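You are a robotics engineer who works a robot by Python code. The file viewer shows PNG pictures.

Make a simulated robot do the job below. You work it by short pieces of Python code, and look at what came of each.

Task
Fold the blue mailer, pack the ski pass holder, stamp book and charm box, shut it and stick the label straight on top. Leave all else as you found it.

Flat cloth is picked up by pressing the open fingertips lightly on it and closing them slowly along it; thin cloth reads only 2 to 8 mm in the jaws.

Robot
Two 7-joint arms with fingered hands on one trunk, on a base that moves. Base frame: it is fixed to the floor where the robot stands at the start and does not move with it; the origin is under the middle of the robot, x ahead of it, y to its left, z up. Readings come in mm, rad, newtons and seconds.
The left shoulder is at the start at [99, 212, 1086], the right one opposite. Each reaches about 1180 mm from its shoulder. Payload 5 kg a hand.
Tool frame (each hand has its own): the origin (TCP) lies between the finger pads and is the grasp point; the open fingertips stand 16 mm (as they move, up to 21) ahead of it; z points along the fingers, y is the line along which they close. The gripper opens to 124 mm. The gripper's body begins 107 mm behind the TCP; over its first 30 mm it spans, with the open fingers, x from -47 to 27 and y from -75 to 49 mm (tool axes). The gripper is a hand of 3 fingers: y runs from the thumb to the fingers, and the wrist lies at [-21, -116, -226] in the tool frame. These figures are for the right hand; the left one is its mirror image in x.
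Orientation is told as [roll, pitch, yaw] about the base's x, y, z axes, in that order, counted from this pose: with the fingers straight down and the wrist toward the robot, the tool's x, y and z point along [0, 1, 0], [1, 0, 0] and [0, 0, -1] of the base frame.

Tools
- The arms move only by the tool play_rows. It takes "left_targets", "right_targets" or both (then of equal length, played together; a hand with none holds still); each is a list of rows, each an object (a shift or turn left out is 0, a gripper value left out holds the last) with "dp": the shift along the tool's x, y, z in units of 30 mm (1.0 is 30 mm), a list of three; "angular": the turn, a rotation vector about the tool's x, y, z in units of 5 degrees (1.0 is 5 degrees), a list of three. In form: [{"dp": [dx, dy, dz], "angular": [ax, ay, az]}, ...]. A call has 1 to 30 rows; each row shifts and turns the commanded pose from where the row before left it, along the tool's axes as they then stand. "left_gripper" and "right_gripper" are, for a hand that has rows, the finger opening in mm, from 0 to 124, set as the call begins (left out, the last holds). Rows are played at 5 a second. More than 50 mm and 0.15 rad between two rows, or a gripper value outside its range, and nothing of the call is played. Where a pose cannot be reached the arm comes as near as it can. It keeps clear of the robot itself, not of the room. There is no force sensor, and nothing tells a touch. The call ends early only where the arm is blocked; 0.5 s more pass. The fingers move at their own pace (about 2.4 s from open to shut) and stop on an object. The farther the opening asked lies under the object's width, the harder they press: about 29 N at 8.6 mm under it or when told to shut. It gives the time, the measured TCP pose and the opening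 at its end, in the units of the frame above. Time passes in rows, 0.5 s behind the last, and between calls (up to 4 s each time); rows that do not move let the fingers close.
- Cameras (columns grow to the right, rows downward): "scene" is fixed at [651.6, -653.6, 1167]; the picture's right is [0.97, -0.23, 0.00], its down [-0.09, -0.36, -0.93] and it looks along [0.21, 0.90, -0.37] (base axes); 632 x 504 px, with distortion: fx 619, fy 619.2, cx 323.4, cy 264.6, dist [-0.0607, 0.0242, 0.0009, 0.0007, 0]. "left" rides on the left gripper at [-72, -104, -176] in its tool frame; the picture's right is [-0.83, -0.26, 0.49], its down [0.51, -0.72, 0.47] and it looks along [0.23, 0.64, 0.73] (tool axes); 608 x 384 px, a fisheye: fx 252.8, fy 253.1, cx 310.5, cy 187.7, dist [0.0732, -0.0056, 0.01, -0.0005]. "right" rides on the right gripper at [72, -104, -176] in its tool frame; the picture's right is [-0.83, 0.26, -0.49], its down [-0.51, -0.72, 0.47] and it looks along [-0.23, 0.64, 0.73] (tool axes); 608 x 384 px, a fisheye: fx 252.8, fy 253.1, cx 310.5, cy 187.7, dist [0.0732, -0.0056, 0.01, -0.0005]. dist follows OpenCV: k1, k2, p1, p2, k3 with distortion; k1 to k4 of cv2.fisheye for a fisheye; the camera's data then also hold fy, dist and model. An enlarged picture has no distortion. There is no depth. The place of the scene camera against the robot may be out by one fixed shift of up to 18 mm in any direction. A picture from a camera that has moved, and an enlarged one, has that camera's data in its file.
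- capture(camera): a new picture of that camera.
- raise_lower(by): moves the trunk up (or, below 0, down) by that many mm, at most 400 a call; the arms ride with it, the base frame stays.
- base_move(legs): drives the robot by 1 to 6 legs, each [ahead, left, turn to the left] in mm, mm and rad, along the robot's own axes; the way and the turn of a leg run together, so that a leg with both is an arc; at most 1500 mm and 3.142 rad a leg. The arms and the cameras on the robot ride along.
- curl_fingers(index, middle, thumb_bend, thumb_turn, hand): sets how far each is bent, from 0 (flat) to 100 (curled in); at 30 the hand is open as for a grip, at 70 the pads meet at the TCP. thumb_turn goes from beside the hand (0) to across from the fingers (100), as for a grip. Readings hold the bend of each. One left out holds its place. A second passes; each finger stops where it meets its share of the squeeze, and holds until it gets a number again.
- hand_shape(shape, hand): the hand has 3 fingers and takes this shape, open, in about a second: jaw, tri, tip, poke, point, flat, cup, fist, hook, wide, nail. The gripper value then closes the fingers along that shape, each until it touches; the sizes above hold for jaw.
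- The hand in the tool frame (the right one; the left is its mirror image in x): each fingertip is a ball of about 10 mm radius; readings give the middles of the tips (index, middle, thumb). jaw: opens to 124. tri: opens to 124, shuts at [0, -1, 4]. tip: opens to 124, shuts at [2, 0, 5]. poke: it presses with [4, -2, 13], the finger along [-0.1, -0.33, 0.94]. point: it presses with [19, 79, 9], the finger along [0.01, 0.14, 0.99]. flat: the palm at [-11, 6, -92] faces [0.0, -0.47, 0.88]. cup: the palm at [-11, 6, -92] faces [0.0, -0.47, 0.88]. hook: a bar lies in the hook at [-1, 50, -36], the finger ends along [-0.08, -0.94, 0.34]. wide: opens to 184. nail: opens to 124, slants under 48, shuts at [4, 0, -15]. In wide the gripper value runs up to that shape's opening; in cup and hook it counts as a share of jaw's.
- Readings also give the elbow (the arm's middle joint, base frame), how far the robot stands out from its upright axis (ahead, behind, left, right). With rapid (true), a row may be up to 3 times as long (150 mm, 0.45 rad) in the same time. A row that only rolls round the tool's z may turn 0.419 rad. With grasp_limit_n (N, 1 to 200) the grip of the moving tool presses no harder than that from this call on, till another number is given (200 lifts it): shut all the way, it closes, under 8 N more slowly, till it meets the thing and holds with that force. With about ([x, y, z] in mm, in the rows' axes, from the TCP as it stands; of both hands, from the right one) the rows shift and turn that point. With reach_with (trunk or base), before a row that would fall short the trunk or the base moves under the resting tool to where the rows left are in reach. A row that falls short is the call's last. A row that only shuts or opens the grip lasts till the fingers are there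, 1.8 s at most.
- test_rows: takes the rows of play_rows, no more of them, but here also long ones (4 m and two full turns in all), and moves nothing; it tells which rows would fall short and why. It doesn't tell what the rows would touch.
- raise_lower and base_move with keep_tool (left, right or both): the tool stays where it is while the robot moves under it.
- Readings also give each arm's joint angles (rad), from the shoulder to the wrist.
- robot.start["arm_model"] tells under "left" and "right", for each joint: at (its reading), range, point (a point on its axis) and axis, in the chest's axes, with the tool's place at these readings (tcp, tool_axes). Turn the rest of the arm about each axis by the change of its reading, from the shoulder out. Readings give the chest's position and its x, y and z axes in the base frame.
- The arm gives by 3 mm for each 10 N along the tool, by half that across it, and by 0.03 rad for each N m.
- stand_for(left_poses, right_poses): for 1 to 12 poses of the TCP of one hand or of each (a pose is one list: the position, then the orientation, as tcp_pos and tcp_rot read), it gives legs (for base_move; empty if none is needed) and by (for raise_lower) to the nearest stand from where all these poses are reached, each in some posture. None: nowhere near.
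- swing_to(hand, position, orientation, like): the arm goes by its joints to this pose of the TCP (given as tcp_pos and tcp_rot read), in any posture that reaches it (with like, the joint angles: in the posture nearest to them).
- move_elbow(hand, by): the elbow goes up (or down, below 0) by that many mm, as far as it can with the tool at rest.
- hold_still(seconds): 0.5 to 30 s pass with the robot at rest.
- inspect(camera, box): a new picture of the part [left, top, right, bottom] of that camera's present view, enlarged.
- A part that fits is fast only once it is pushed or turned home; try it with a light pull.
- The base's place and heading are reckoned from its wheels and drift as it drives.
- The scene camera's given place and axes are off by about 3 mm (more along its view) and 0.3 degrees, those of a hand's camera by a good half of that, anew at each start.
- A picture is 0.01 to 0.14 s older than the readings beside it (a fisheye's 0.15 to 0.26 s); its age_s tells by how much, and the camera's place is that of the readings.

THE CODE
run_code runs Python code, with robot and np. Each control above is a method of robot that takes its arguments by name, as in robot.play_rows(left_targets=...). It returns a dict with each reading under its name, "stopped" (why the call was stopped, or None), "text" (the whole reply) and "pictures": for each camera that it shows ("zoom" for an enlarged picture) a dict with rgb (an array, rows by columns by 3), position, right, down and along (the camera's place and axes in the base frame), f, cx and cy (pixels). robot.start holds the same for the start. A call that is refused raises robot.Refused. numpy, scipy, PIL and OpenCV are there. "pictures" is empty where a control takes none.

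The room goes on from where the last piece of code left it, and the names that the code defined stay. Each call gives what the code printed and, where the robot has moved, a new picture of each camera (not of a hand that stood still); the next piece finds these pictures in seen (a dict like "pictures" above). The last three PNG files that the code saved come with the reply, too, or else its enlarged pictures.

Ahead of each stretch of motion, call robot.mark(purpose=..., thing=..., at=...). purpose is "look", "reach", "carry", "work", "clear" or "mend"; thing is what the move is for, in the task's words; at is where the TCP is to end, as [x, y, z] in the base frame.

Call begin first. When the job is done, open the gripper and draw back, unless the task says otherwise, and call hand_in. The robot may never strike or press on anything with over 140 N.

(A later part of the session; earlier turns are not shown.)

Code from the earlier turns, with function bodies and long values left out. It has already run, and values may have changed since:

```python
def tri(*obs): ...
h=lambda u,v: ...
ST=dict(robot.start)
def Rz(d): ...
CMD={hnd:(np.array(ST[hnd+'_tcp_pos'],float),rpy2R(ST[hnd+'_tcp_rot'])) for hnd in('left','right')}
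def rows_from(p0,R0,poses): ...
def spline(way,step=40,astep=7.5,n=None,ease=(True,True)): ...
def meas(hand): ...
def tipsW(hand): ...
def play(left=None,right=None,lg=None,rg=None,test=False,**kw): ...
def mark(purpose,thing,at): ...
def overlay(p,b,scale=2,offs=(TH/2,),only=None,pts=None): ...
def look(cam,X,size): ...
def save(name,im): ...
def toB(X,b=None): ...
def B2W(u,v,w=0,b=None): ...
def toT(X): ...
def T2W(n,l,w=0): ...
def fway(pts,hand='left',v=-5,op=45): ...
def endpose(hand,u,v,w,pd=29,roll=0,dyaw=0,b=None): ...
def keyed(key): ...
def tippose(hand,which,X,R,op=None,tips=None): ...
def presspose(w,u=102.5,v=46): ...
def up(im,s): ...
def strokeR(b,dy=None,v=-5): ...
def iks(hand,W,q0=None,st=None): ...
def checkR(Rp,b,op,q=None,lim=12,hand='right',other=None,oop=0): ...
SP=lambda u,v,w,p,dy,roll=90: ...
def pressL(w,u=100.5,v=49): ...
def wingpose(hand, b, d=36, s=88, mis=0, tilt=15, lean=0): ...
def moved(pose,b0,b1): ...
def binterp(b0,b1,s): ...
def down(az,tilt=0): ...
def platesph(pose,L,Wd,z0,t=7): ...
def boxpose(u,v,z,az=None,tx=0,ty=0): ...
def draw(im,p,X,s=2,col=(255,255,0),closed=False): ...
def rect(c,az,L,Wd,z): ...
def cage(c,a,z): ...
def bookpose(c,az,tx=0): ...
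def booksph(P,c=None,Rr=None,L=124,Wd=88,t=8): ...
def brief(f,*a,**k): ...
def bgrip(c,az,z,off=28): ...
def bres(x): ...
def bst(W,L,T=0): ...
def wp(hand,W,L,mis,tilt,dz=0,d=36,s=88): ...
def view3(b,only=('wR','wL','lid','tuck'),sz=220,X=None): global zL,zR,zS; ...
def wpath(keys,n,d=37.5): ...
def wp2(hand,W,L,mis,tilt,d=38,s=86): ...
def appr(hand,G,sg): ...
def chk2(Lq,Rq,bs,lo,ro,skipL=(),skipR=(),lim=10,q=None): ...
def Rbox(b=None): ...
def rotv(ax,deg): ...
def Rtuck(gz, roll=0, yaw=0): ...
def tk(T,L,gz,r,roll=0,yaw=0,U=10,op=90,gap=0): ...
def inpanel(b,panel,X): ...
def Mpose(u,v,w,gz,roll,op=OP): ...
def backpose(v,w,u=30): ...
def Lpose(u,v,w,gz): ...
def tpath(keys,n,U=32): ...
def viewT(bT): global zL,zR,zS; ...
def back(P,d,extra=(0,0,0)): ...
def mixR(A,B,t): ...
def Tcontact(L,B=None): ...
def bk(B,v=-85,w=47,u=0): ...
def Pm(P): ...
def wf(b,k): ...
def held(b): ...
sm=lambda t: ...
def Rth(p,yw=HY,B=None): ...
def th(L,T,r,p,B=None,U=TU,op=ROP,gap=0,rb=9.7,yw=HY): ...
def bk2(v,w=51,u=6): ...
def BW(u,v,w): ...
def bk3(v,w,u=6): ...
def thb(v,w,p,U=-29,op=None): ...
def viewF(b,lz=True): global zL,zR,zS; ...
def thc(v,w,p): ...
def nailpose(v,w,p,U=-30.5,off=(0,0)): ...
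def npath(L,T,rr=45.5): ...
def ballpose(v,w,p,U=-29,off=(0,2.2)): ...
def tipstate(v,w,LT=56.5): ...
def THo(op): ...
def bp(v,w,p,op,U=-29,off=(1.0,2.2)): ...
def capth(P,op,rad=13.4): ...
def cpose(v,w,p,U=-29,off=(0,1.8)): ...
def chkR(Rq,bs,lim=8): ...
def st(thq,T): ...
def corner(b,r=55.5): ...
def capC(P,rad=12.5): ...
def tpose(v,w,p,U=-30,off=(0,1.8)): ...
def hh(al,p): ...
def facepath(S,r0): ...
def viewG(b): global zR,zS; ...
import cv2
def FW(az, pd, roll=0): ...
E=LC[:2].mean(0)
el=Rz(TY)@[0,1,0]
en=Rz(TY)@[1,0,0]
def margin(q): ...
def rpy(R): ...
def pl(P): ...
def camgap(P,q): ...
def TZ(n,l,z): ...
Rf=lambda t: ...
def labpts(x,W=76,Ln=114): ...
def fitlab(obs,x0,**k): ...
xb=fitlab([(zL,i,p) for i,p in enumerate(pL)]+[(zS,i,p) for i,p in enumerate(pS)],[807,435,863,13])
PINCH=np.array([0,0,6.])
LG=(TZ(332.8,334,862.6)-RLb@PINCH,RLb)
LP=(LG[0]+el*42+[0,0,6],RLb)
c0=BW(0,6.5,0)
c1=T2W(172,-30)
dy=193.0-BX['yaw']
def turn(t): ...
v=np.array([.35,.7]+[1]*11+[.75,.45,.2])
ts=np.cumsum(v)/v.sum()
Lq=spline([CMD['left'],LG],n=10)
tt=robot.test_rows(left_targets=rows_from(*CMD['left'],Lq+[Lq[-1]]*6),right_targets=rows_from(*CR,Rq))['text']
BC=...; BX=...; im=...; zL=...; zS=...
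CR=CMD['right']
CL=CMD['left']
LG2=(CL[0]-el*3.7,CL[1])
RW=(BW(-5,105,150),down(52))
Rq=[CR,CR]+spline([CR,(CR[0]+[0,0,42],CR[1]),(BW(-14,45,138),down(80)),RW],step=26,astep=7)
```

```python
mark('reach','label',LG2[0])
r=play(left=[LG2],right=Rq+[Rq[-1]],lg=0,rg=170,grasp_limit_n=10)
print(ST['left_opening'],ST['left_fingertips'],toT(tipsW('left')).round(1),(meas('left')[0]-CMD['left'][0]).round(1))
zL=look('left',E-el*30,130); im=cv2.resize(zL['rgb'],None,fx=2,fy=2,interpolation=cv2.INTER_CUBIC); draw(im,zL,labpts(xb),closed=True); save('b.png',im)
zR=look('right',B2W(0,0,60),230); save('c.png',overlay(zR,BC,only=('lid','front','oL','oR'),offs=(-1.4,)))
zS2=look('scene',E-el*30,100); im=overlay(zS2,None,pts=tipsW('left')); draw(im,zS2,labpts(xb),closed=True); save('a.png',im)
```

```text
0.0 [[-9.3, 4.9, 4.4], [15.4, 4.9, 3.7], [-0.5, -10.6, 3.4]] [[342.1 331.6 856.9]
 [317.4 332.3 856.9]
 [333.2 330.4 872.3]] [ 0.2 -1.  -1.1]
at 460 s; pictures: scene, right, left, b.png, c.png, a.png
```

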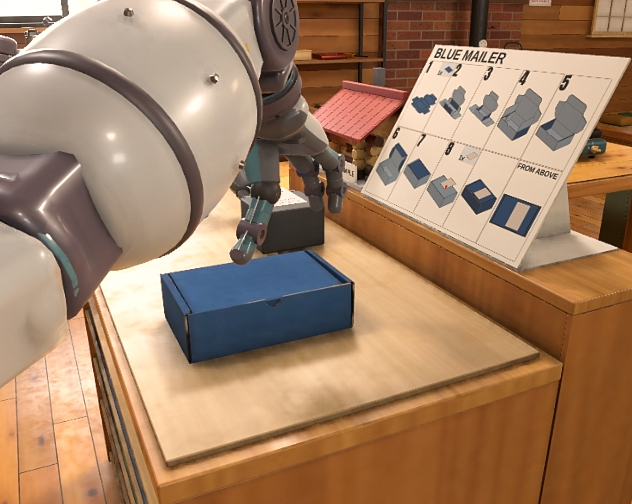

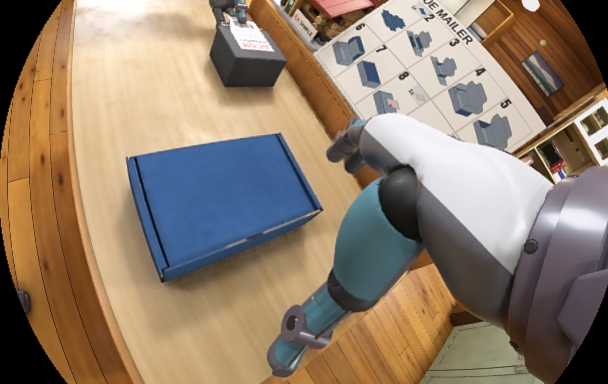

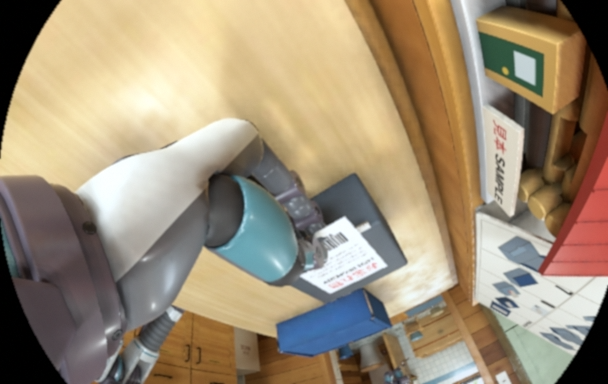

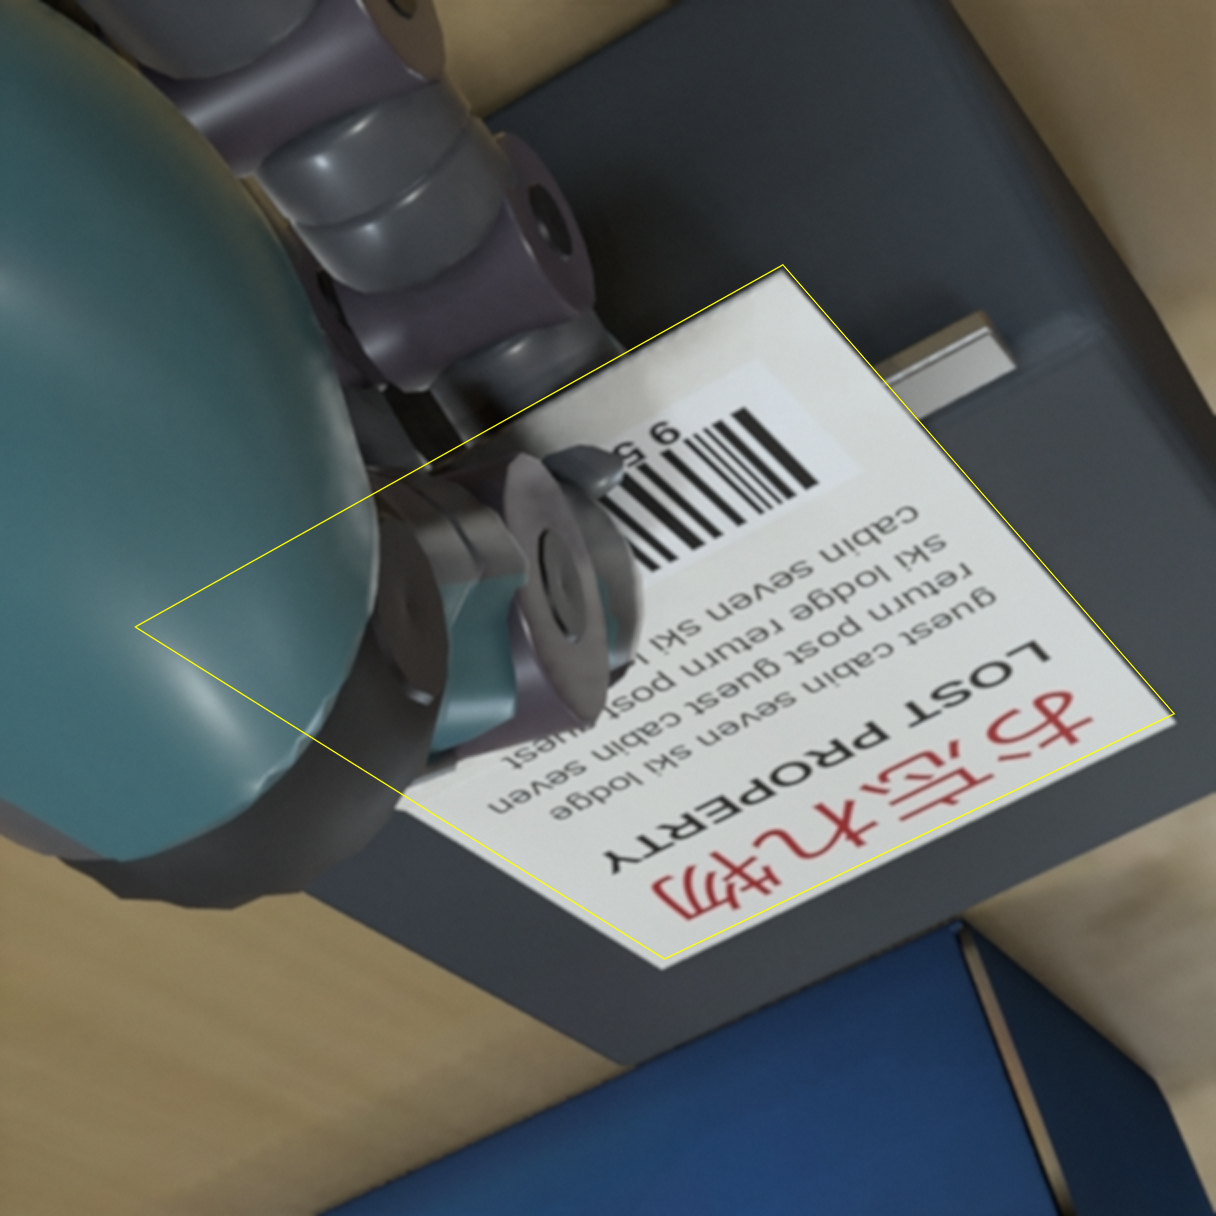

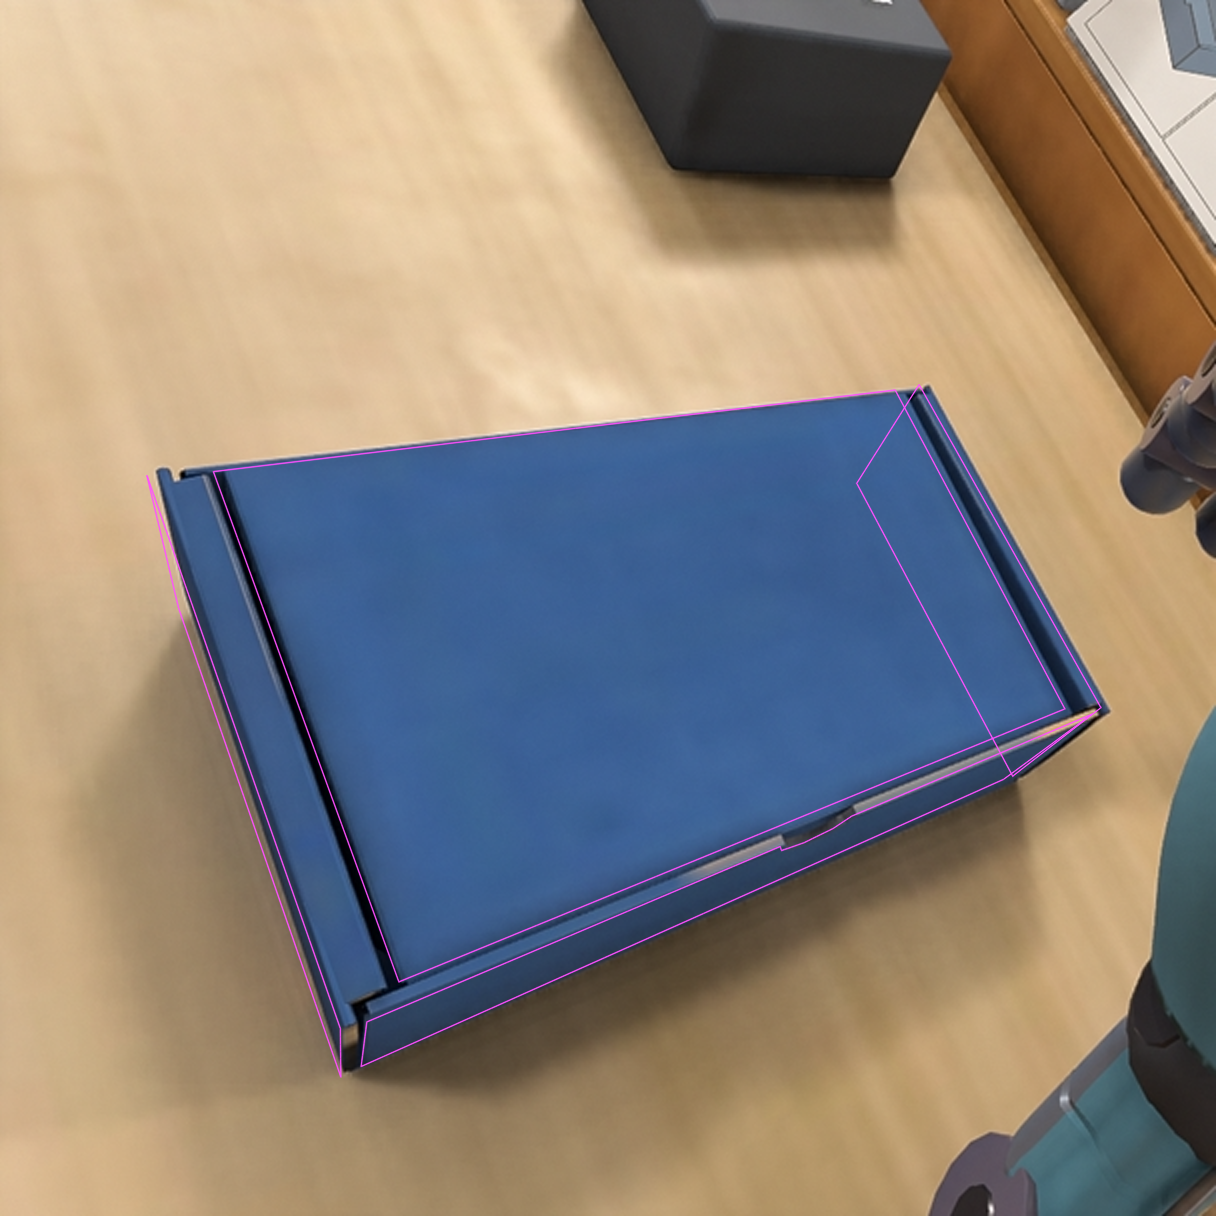

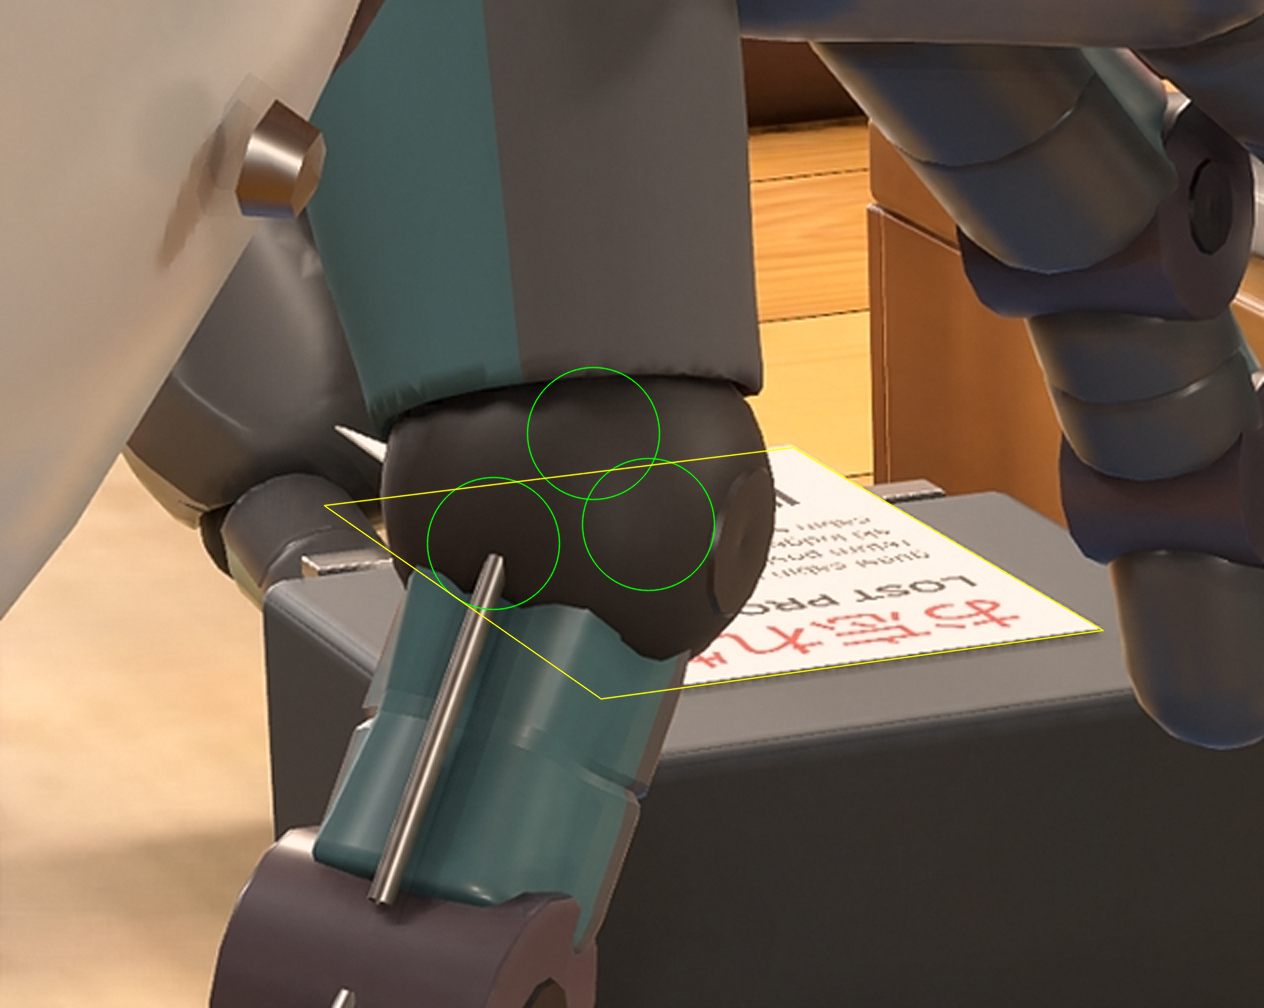

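```python
zR2=look('right',E-el*25,70); im=overlay(zR2,None,pts=tipsW('left')); draw(im,zR2,labpts(xb),closed=True); save('a.png',im)
zL2=look('left',E-el*15,70); save('b.png',cv2.resize(zL2['rgb'],None,fx=2,fy=2,interpolation=cv2.INTER_CUBIC))
print(ST['left_bend'])
```

```text
[71.0, 71.0, 69.0, 100.0]
at 460 s; pictures: a.png, b.png
```

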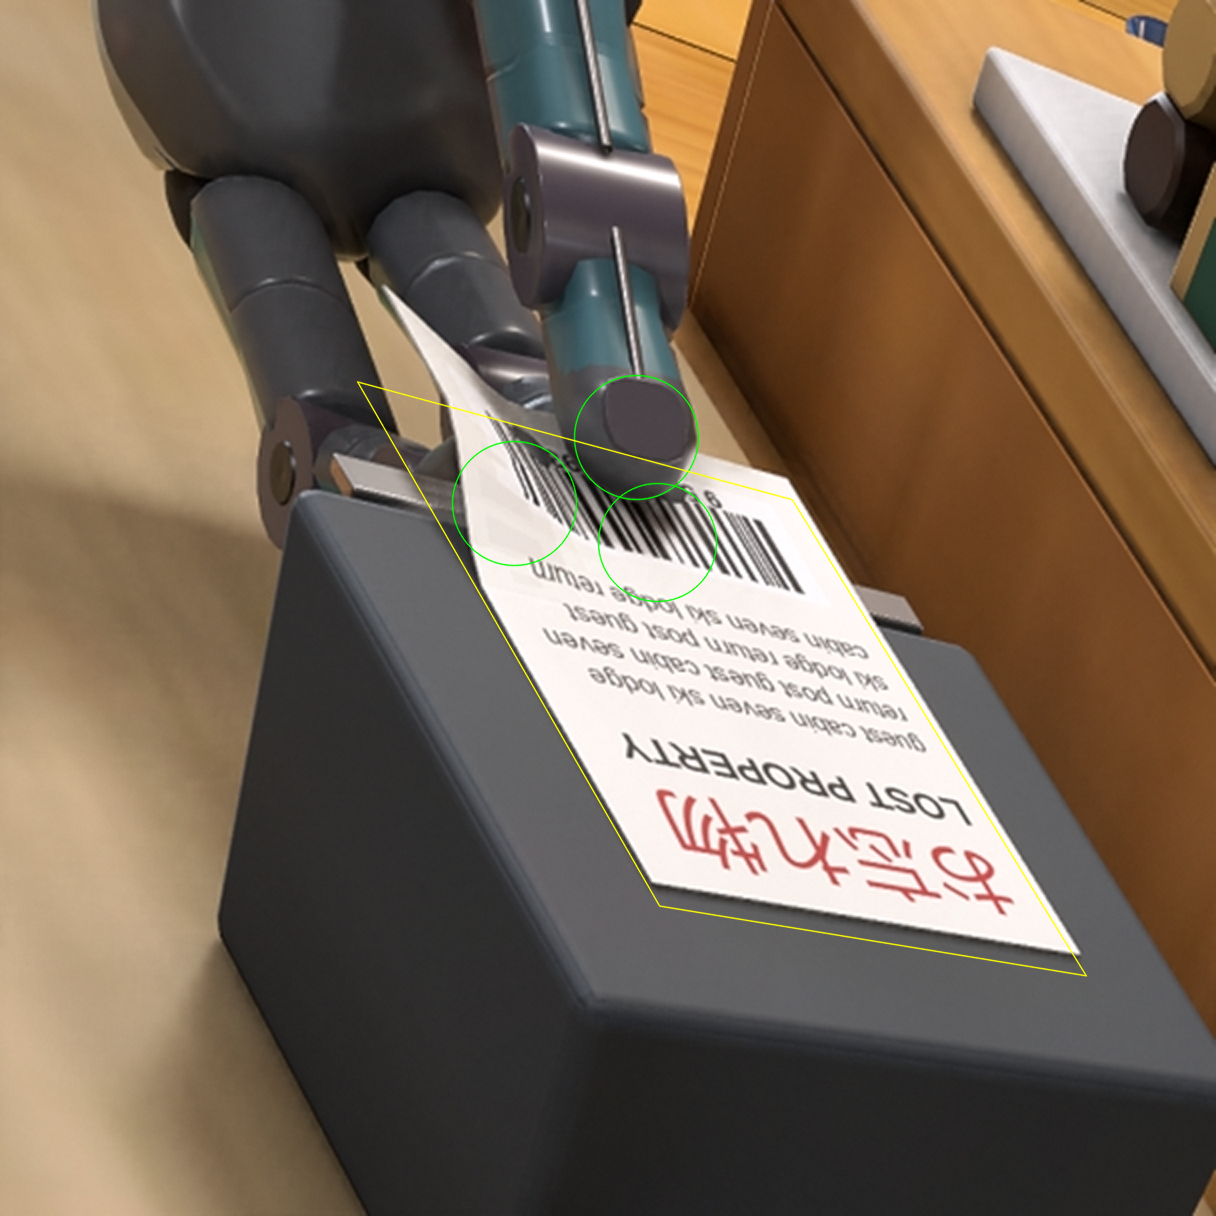

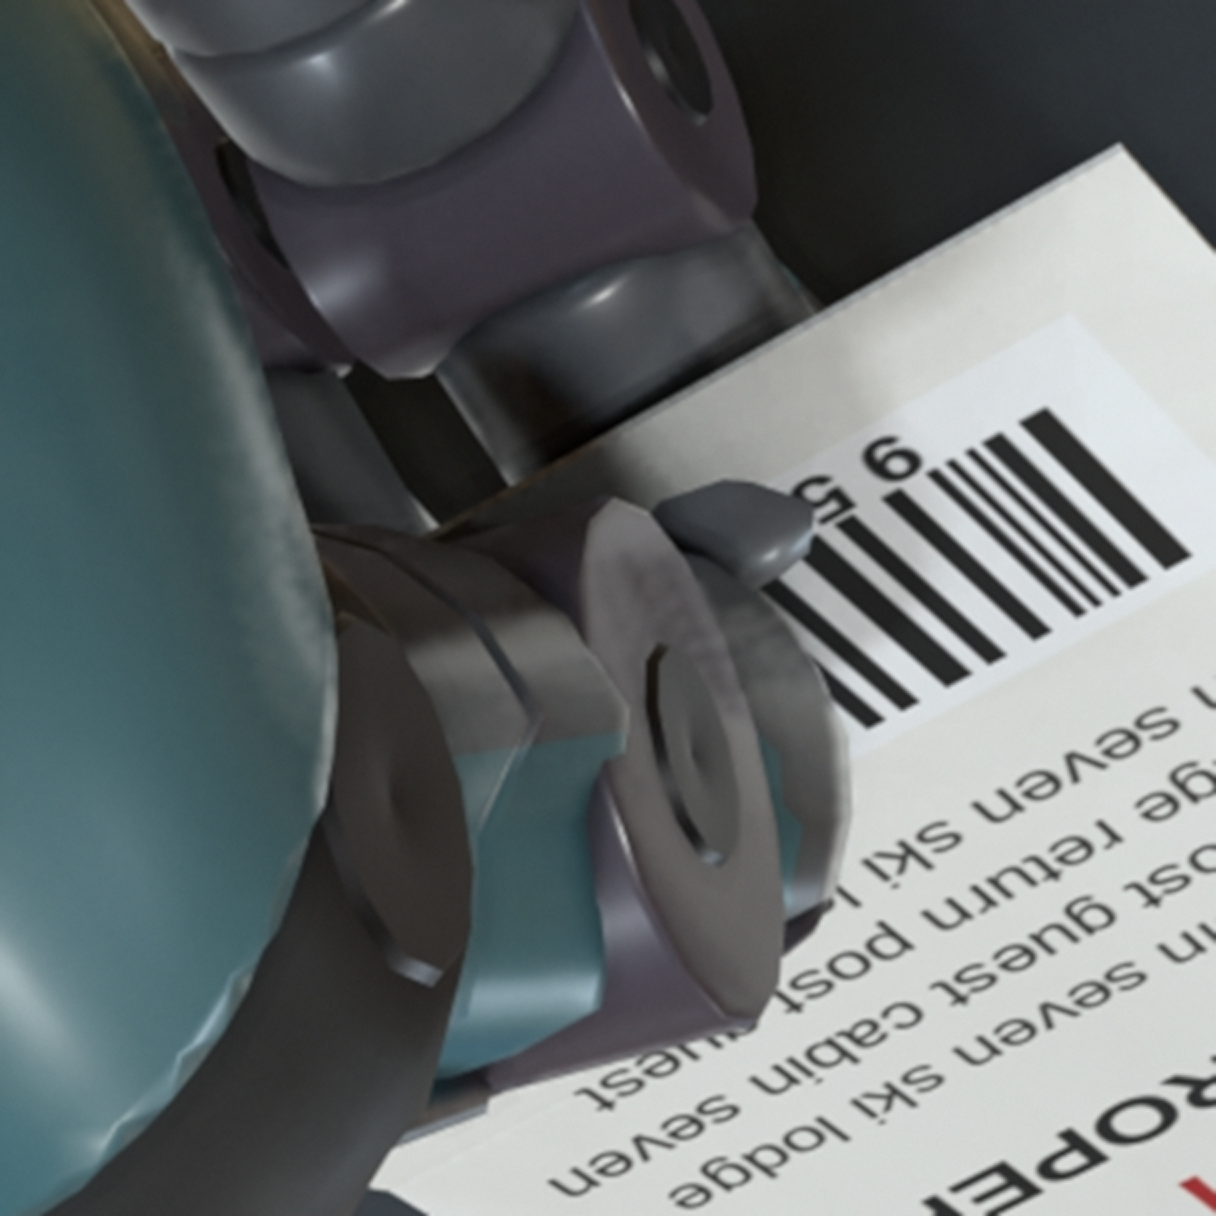

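```python
def LPz(dl,dz,pd,dn=0,az=-77.0):
    R=FW(az,pd); X=LG2[0]+LG2[1]@PINCH+el*dl+en*dn+[0,0,dz]; return (X-R@PINCH,R)
Lq=[LPz(0.5,3,9),LPz(1,8,11),LPz(0.5,14,13.5),LPz(-1.5,20,16),LPz(-3.5,25,18),LPz(-4,27,19)]
mark('work','label',Lq[-1][0])
r=play(left=Lq+[Lq[-1]])
print(ST['left_opening'],ST['left_fingertips'],toT(tipsW('left')).round(1),(meas('left')[0]-CMD['left'][0]).round(1))
zR2=look('right',E-el*35+[0,0,15],70); im=overlay(zR2,None,pts=tipsW('left')); draw(im,zR2,labpts(xb),closed=True); save('a.png',im)
zL=look('left',E-el*40+[0,0,10],140); im=cv2.resize(zL['rgb'],None,fx=2,fy=2,interpolation=cv2.INTER_CUBIC); draw(im,zL,labpts(xb),closed=True); save('b.png',im)
```

```text
0.0 [[-9.3, 4.9, 4.4], [15.4, 4.9, 3.7], [-0.5, -10.6, 3.4]] [[341.5 329.8 883.5]
 [316.8 330.5 883.8]
 [332.7 325.8 898.5]] [-0.7  0.3 -2. ]
at 462 s; pictures: scene, left, a.png, b.png
```

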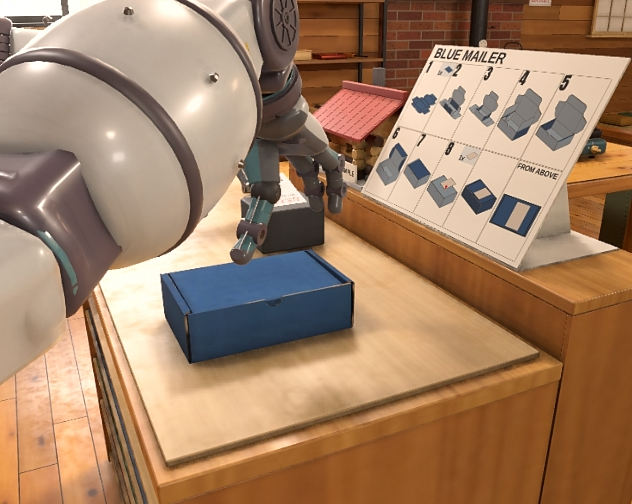

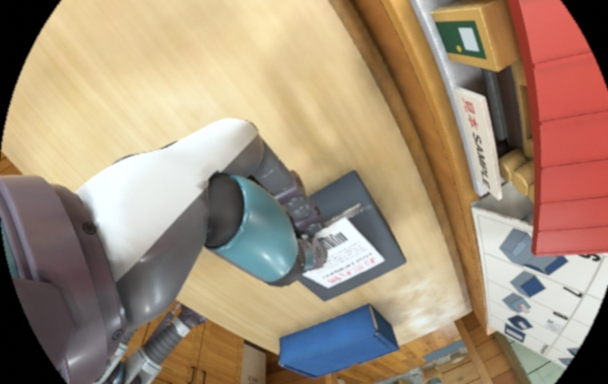

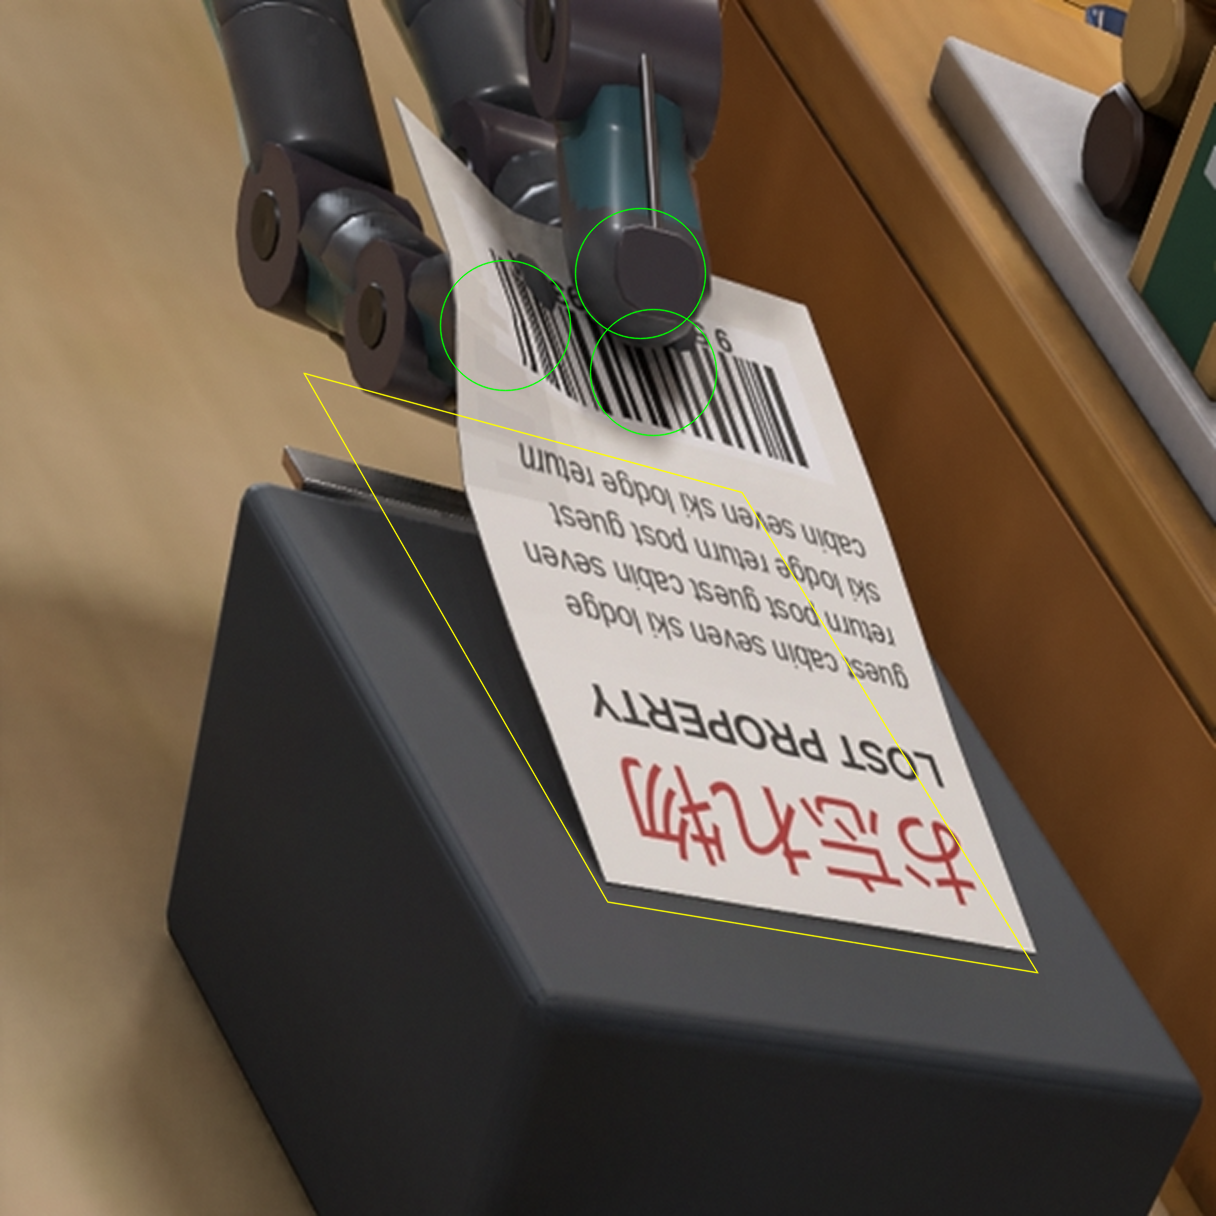

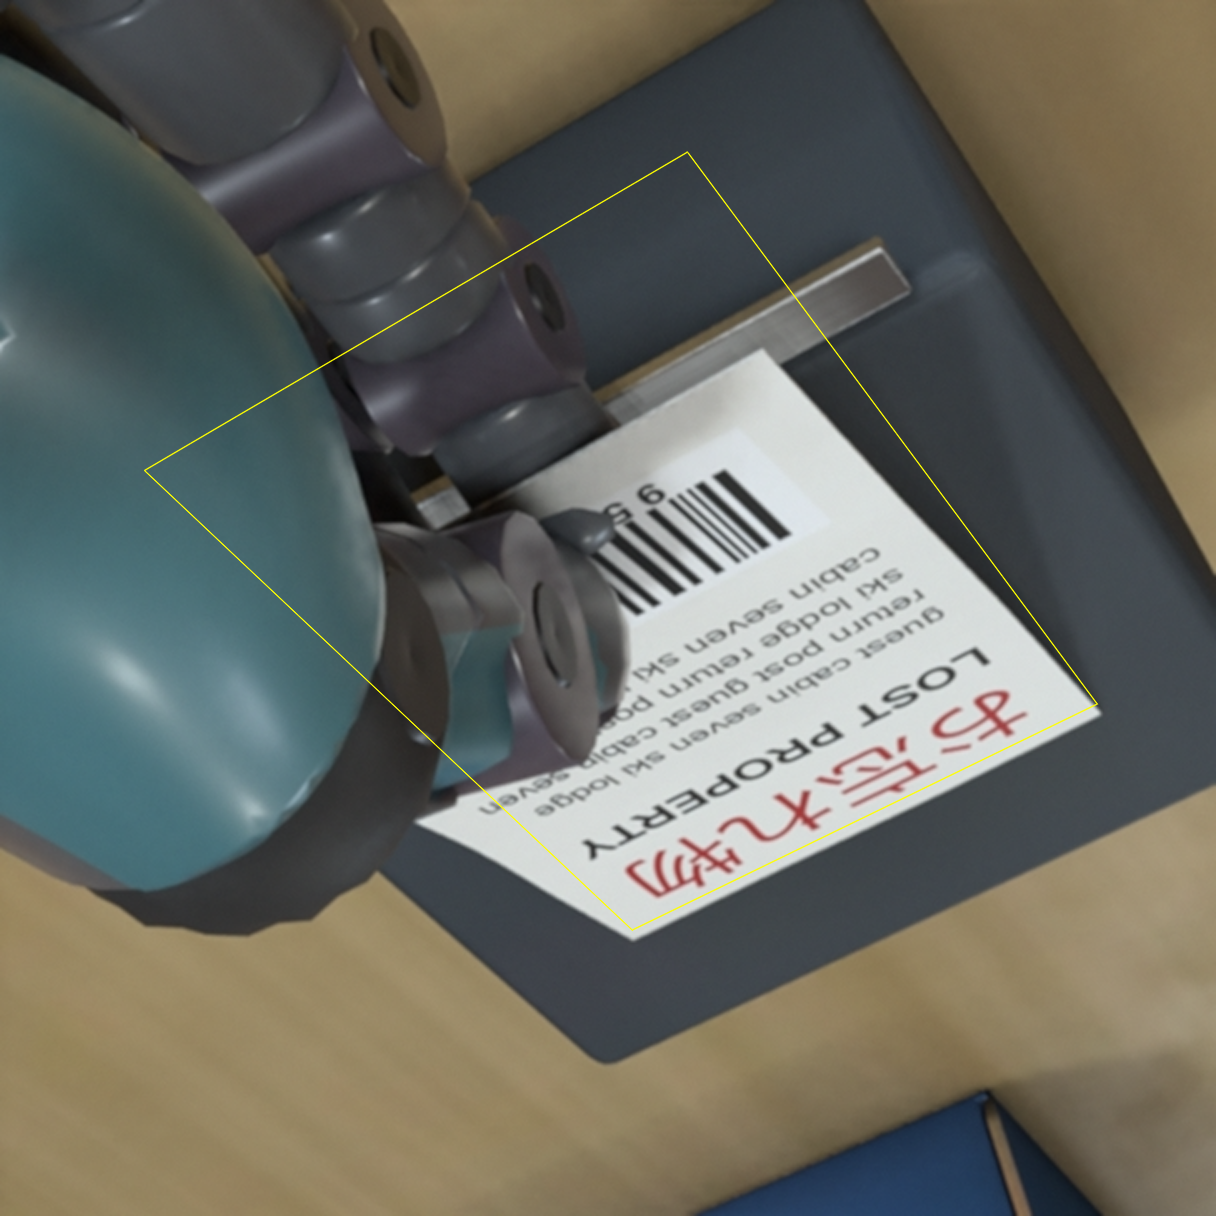

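```python
Lq=spline([CMD['left'],LPz(-9,48,20),LPz(-13,80,20)],step=11,n=7)
mark('work','label',Lq[-1][0])
r=play(left=Lq+[Lq[-1]])
print(ST['left_opening'],ST['left_fingertips'],toT(tipsW('left')).round(1),(meas('left')[0]-CMD['left'][0]).round(1))
Xc=meas('left')[0]-el*45+[0,0,-20]
zR2=look('right',Xc,90); im=overlay(zR2,None,pts=tipsW('left')); draw(im,zR2,labpts(xb),closed=True); save('a.png',im)
zL=look('left',Xc,150); im=cv2.resize(zL['rgb'],None,fx=2,fy=2,interpolation=cv2.INTER_CUBIC); draw(im,zL,labpts(xb),closed=True); save('b.png',im)
```

```text
0.0 [[-9.3, 4.9, 4.4], [14.4, 5.3, 3.7], [-0.5, -10.6, 3.4]] [[342.4 320.  936.6]
 [318.7 320.8 936.5]
 [333.6 315.6 951.5]] [ 0.4 -0.4 -2. ]
at 464 s; pictures: scene, left, a.png, b.png
```

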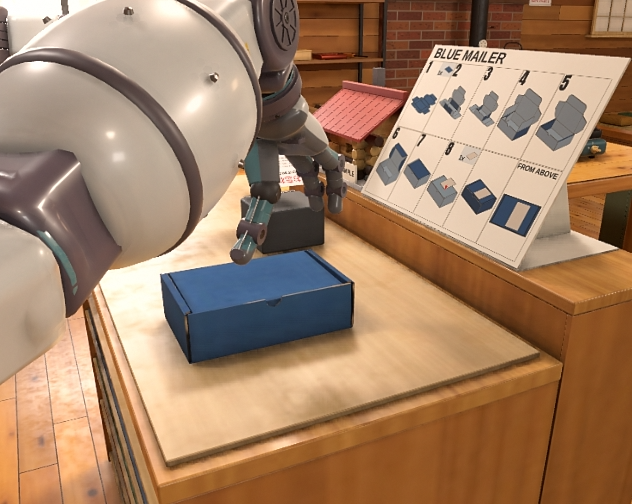

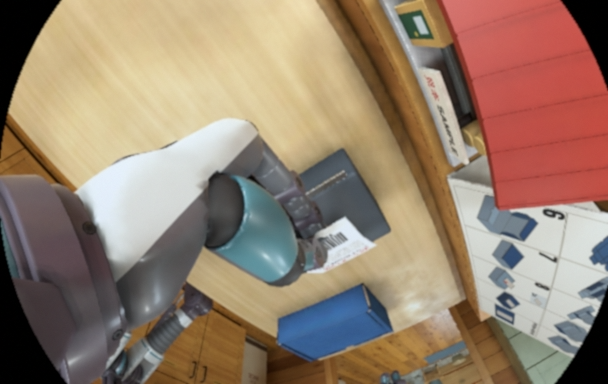

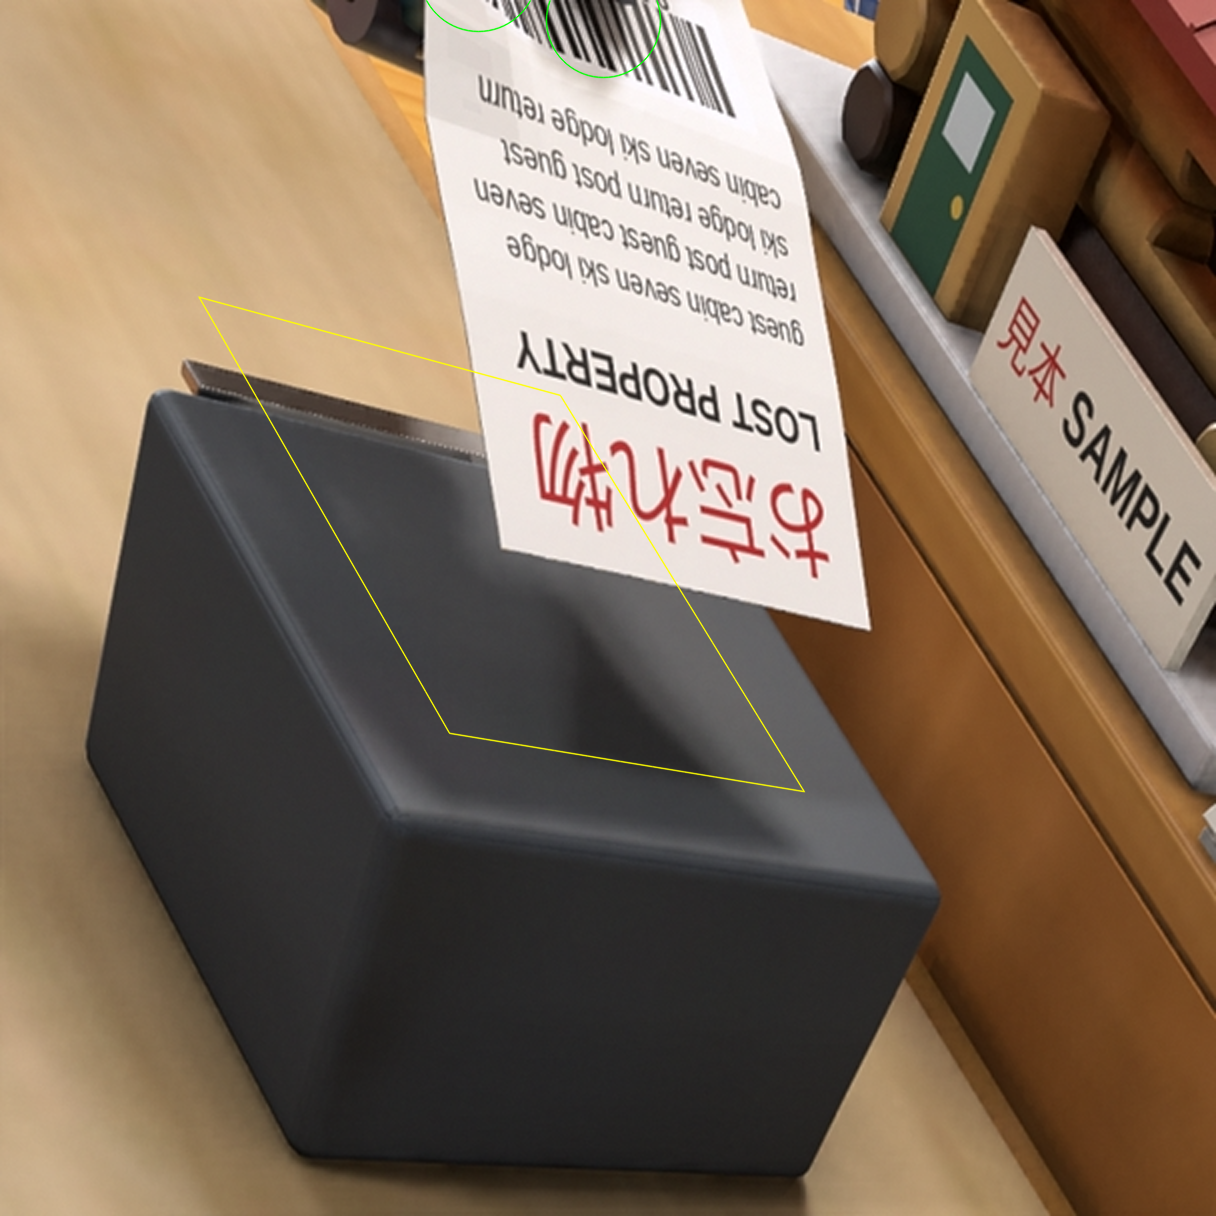

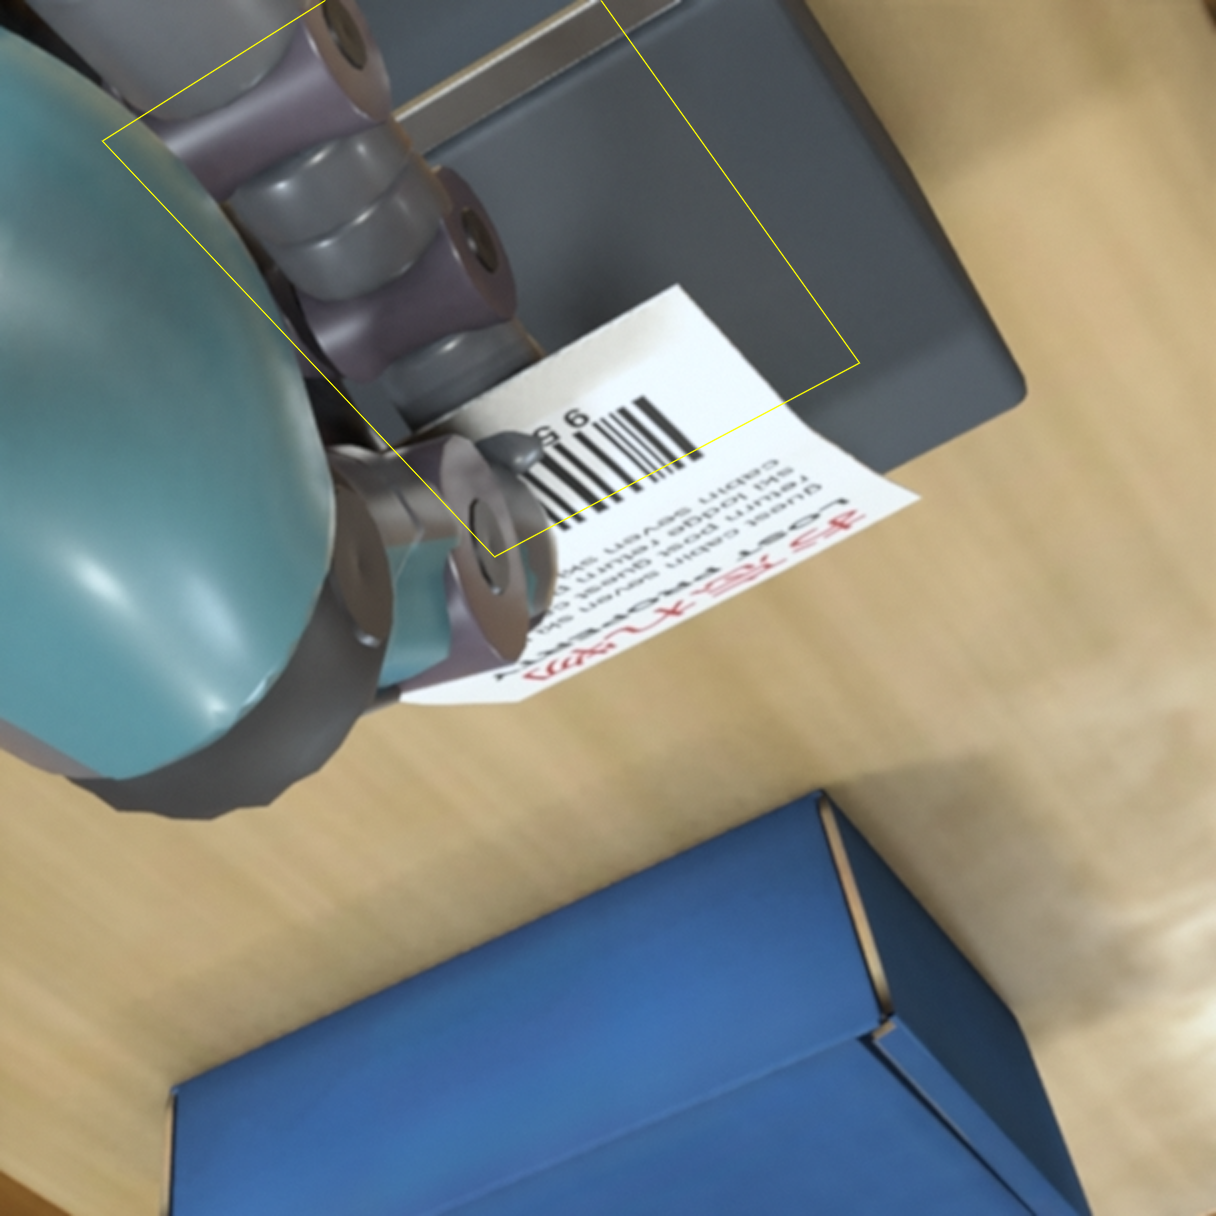

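```python
p,R=meas('left')
for a,b_ in (((502,548),(520,701)),((871,630),(921,497)),((797,158),(803,423))):
    X,e=tri((zR2,h(*a)),(zL,h(*b_))); print(toT(X).round(1),e.round(1),'tool',((X-p)@R).round(1))
zS=look('scene',B2W(0,0,40),220); save('c.png',overlay(zS,None))
zR=look('right',B2W(0,0,60),230); save('a.png',overlay(zR,None))
zLb=look('left',B2W(0,0,50),150); save('b.png',overlay(zLb,None))
```

```text
[[294.6 229.7 896.2]] [0.6 0.6] tool [ 38.3  12.  103.1]
[[370.6 229.5 896.3]] [0.3 0.3] tool [-37.7  12.  103.1]
[[371.  295.5 937.2]] [0.7 0.7] tool [-38.   -4.   27.1]
at 464 s; pictures: c.png, a.png, b.png
```

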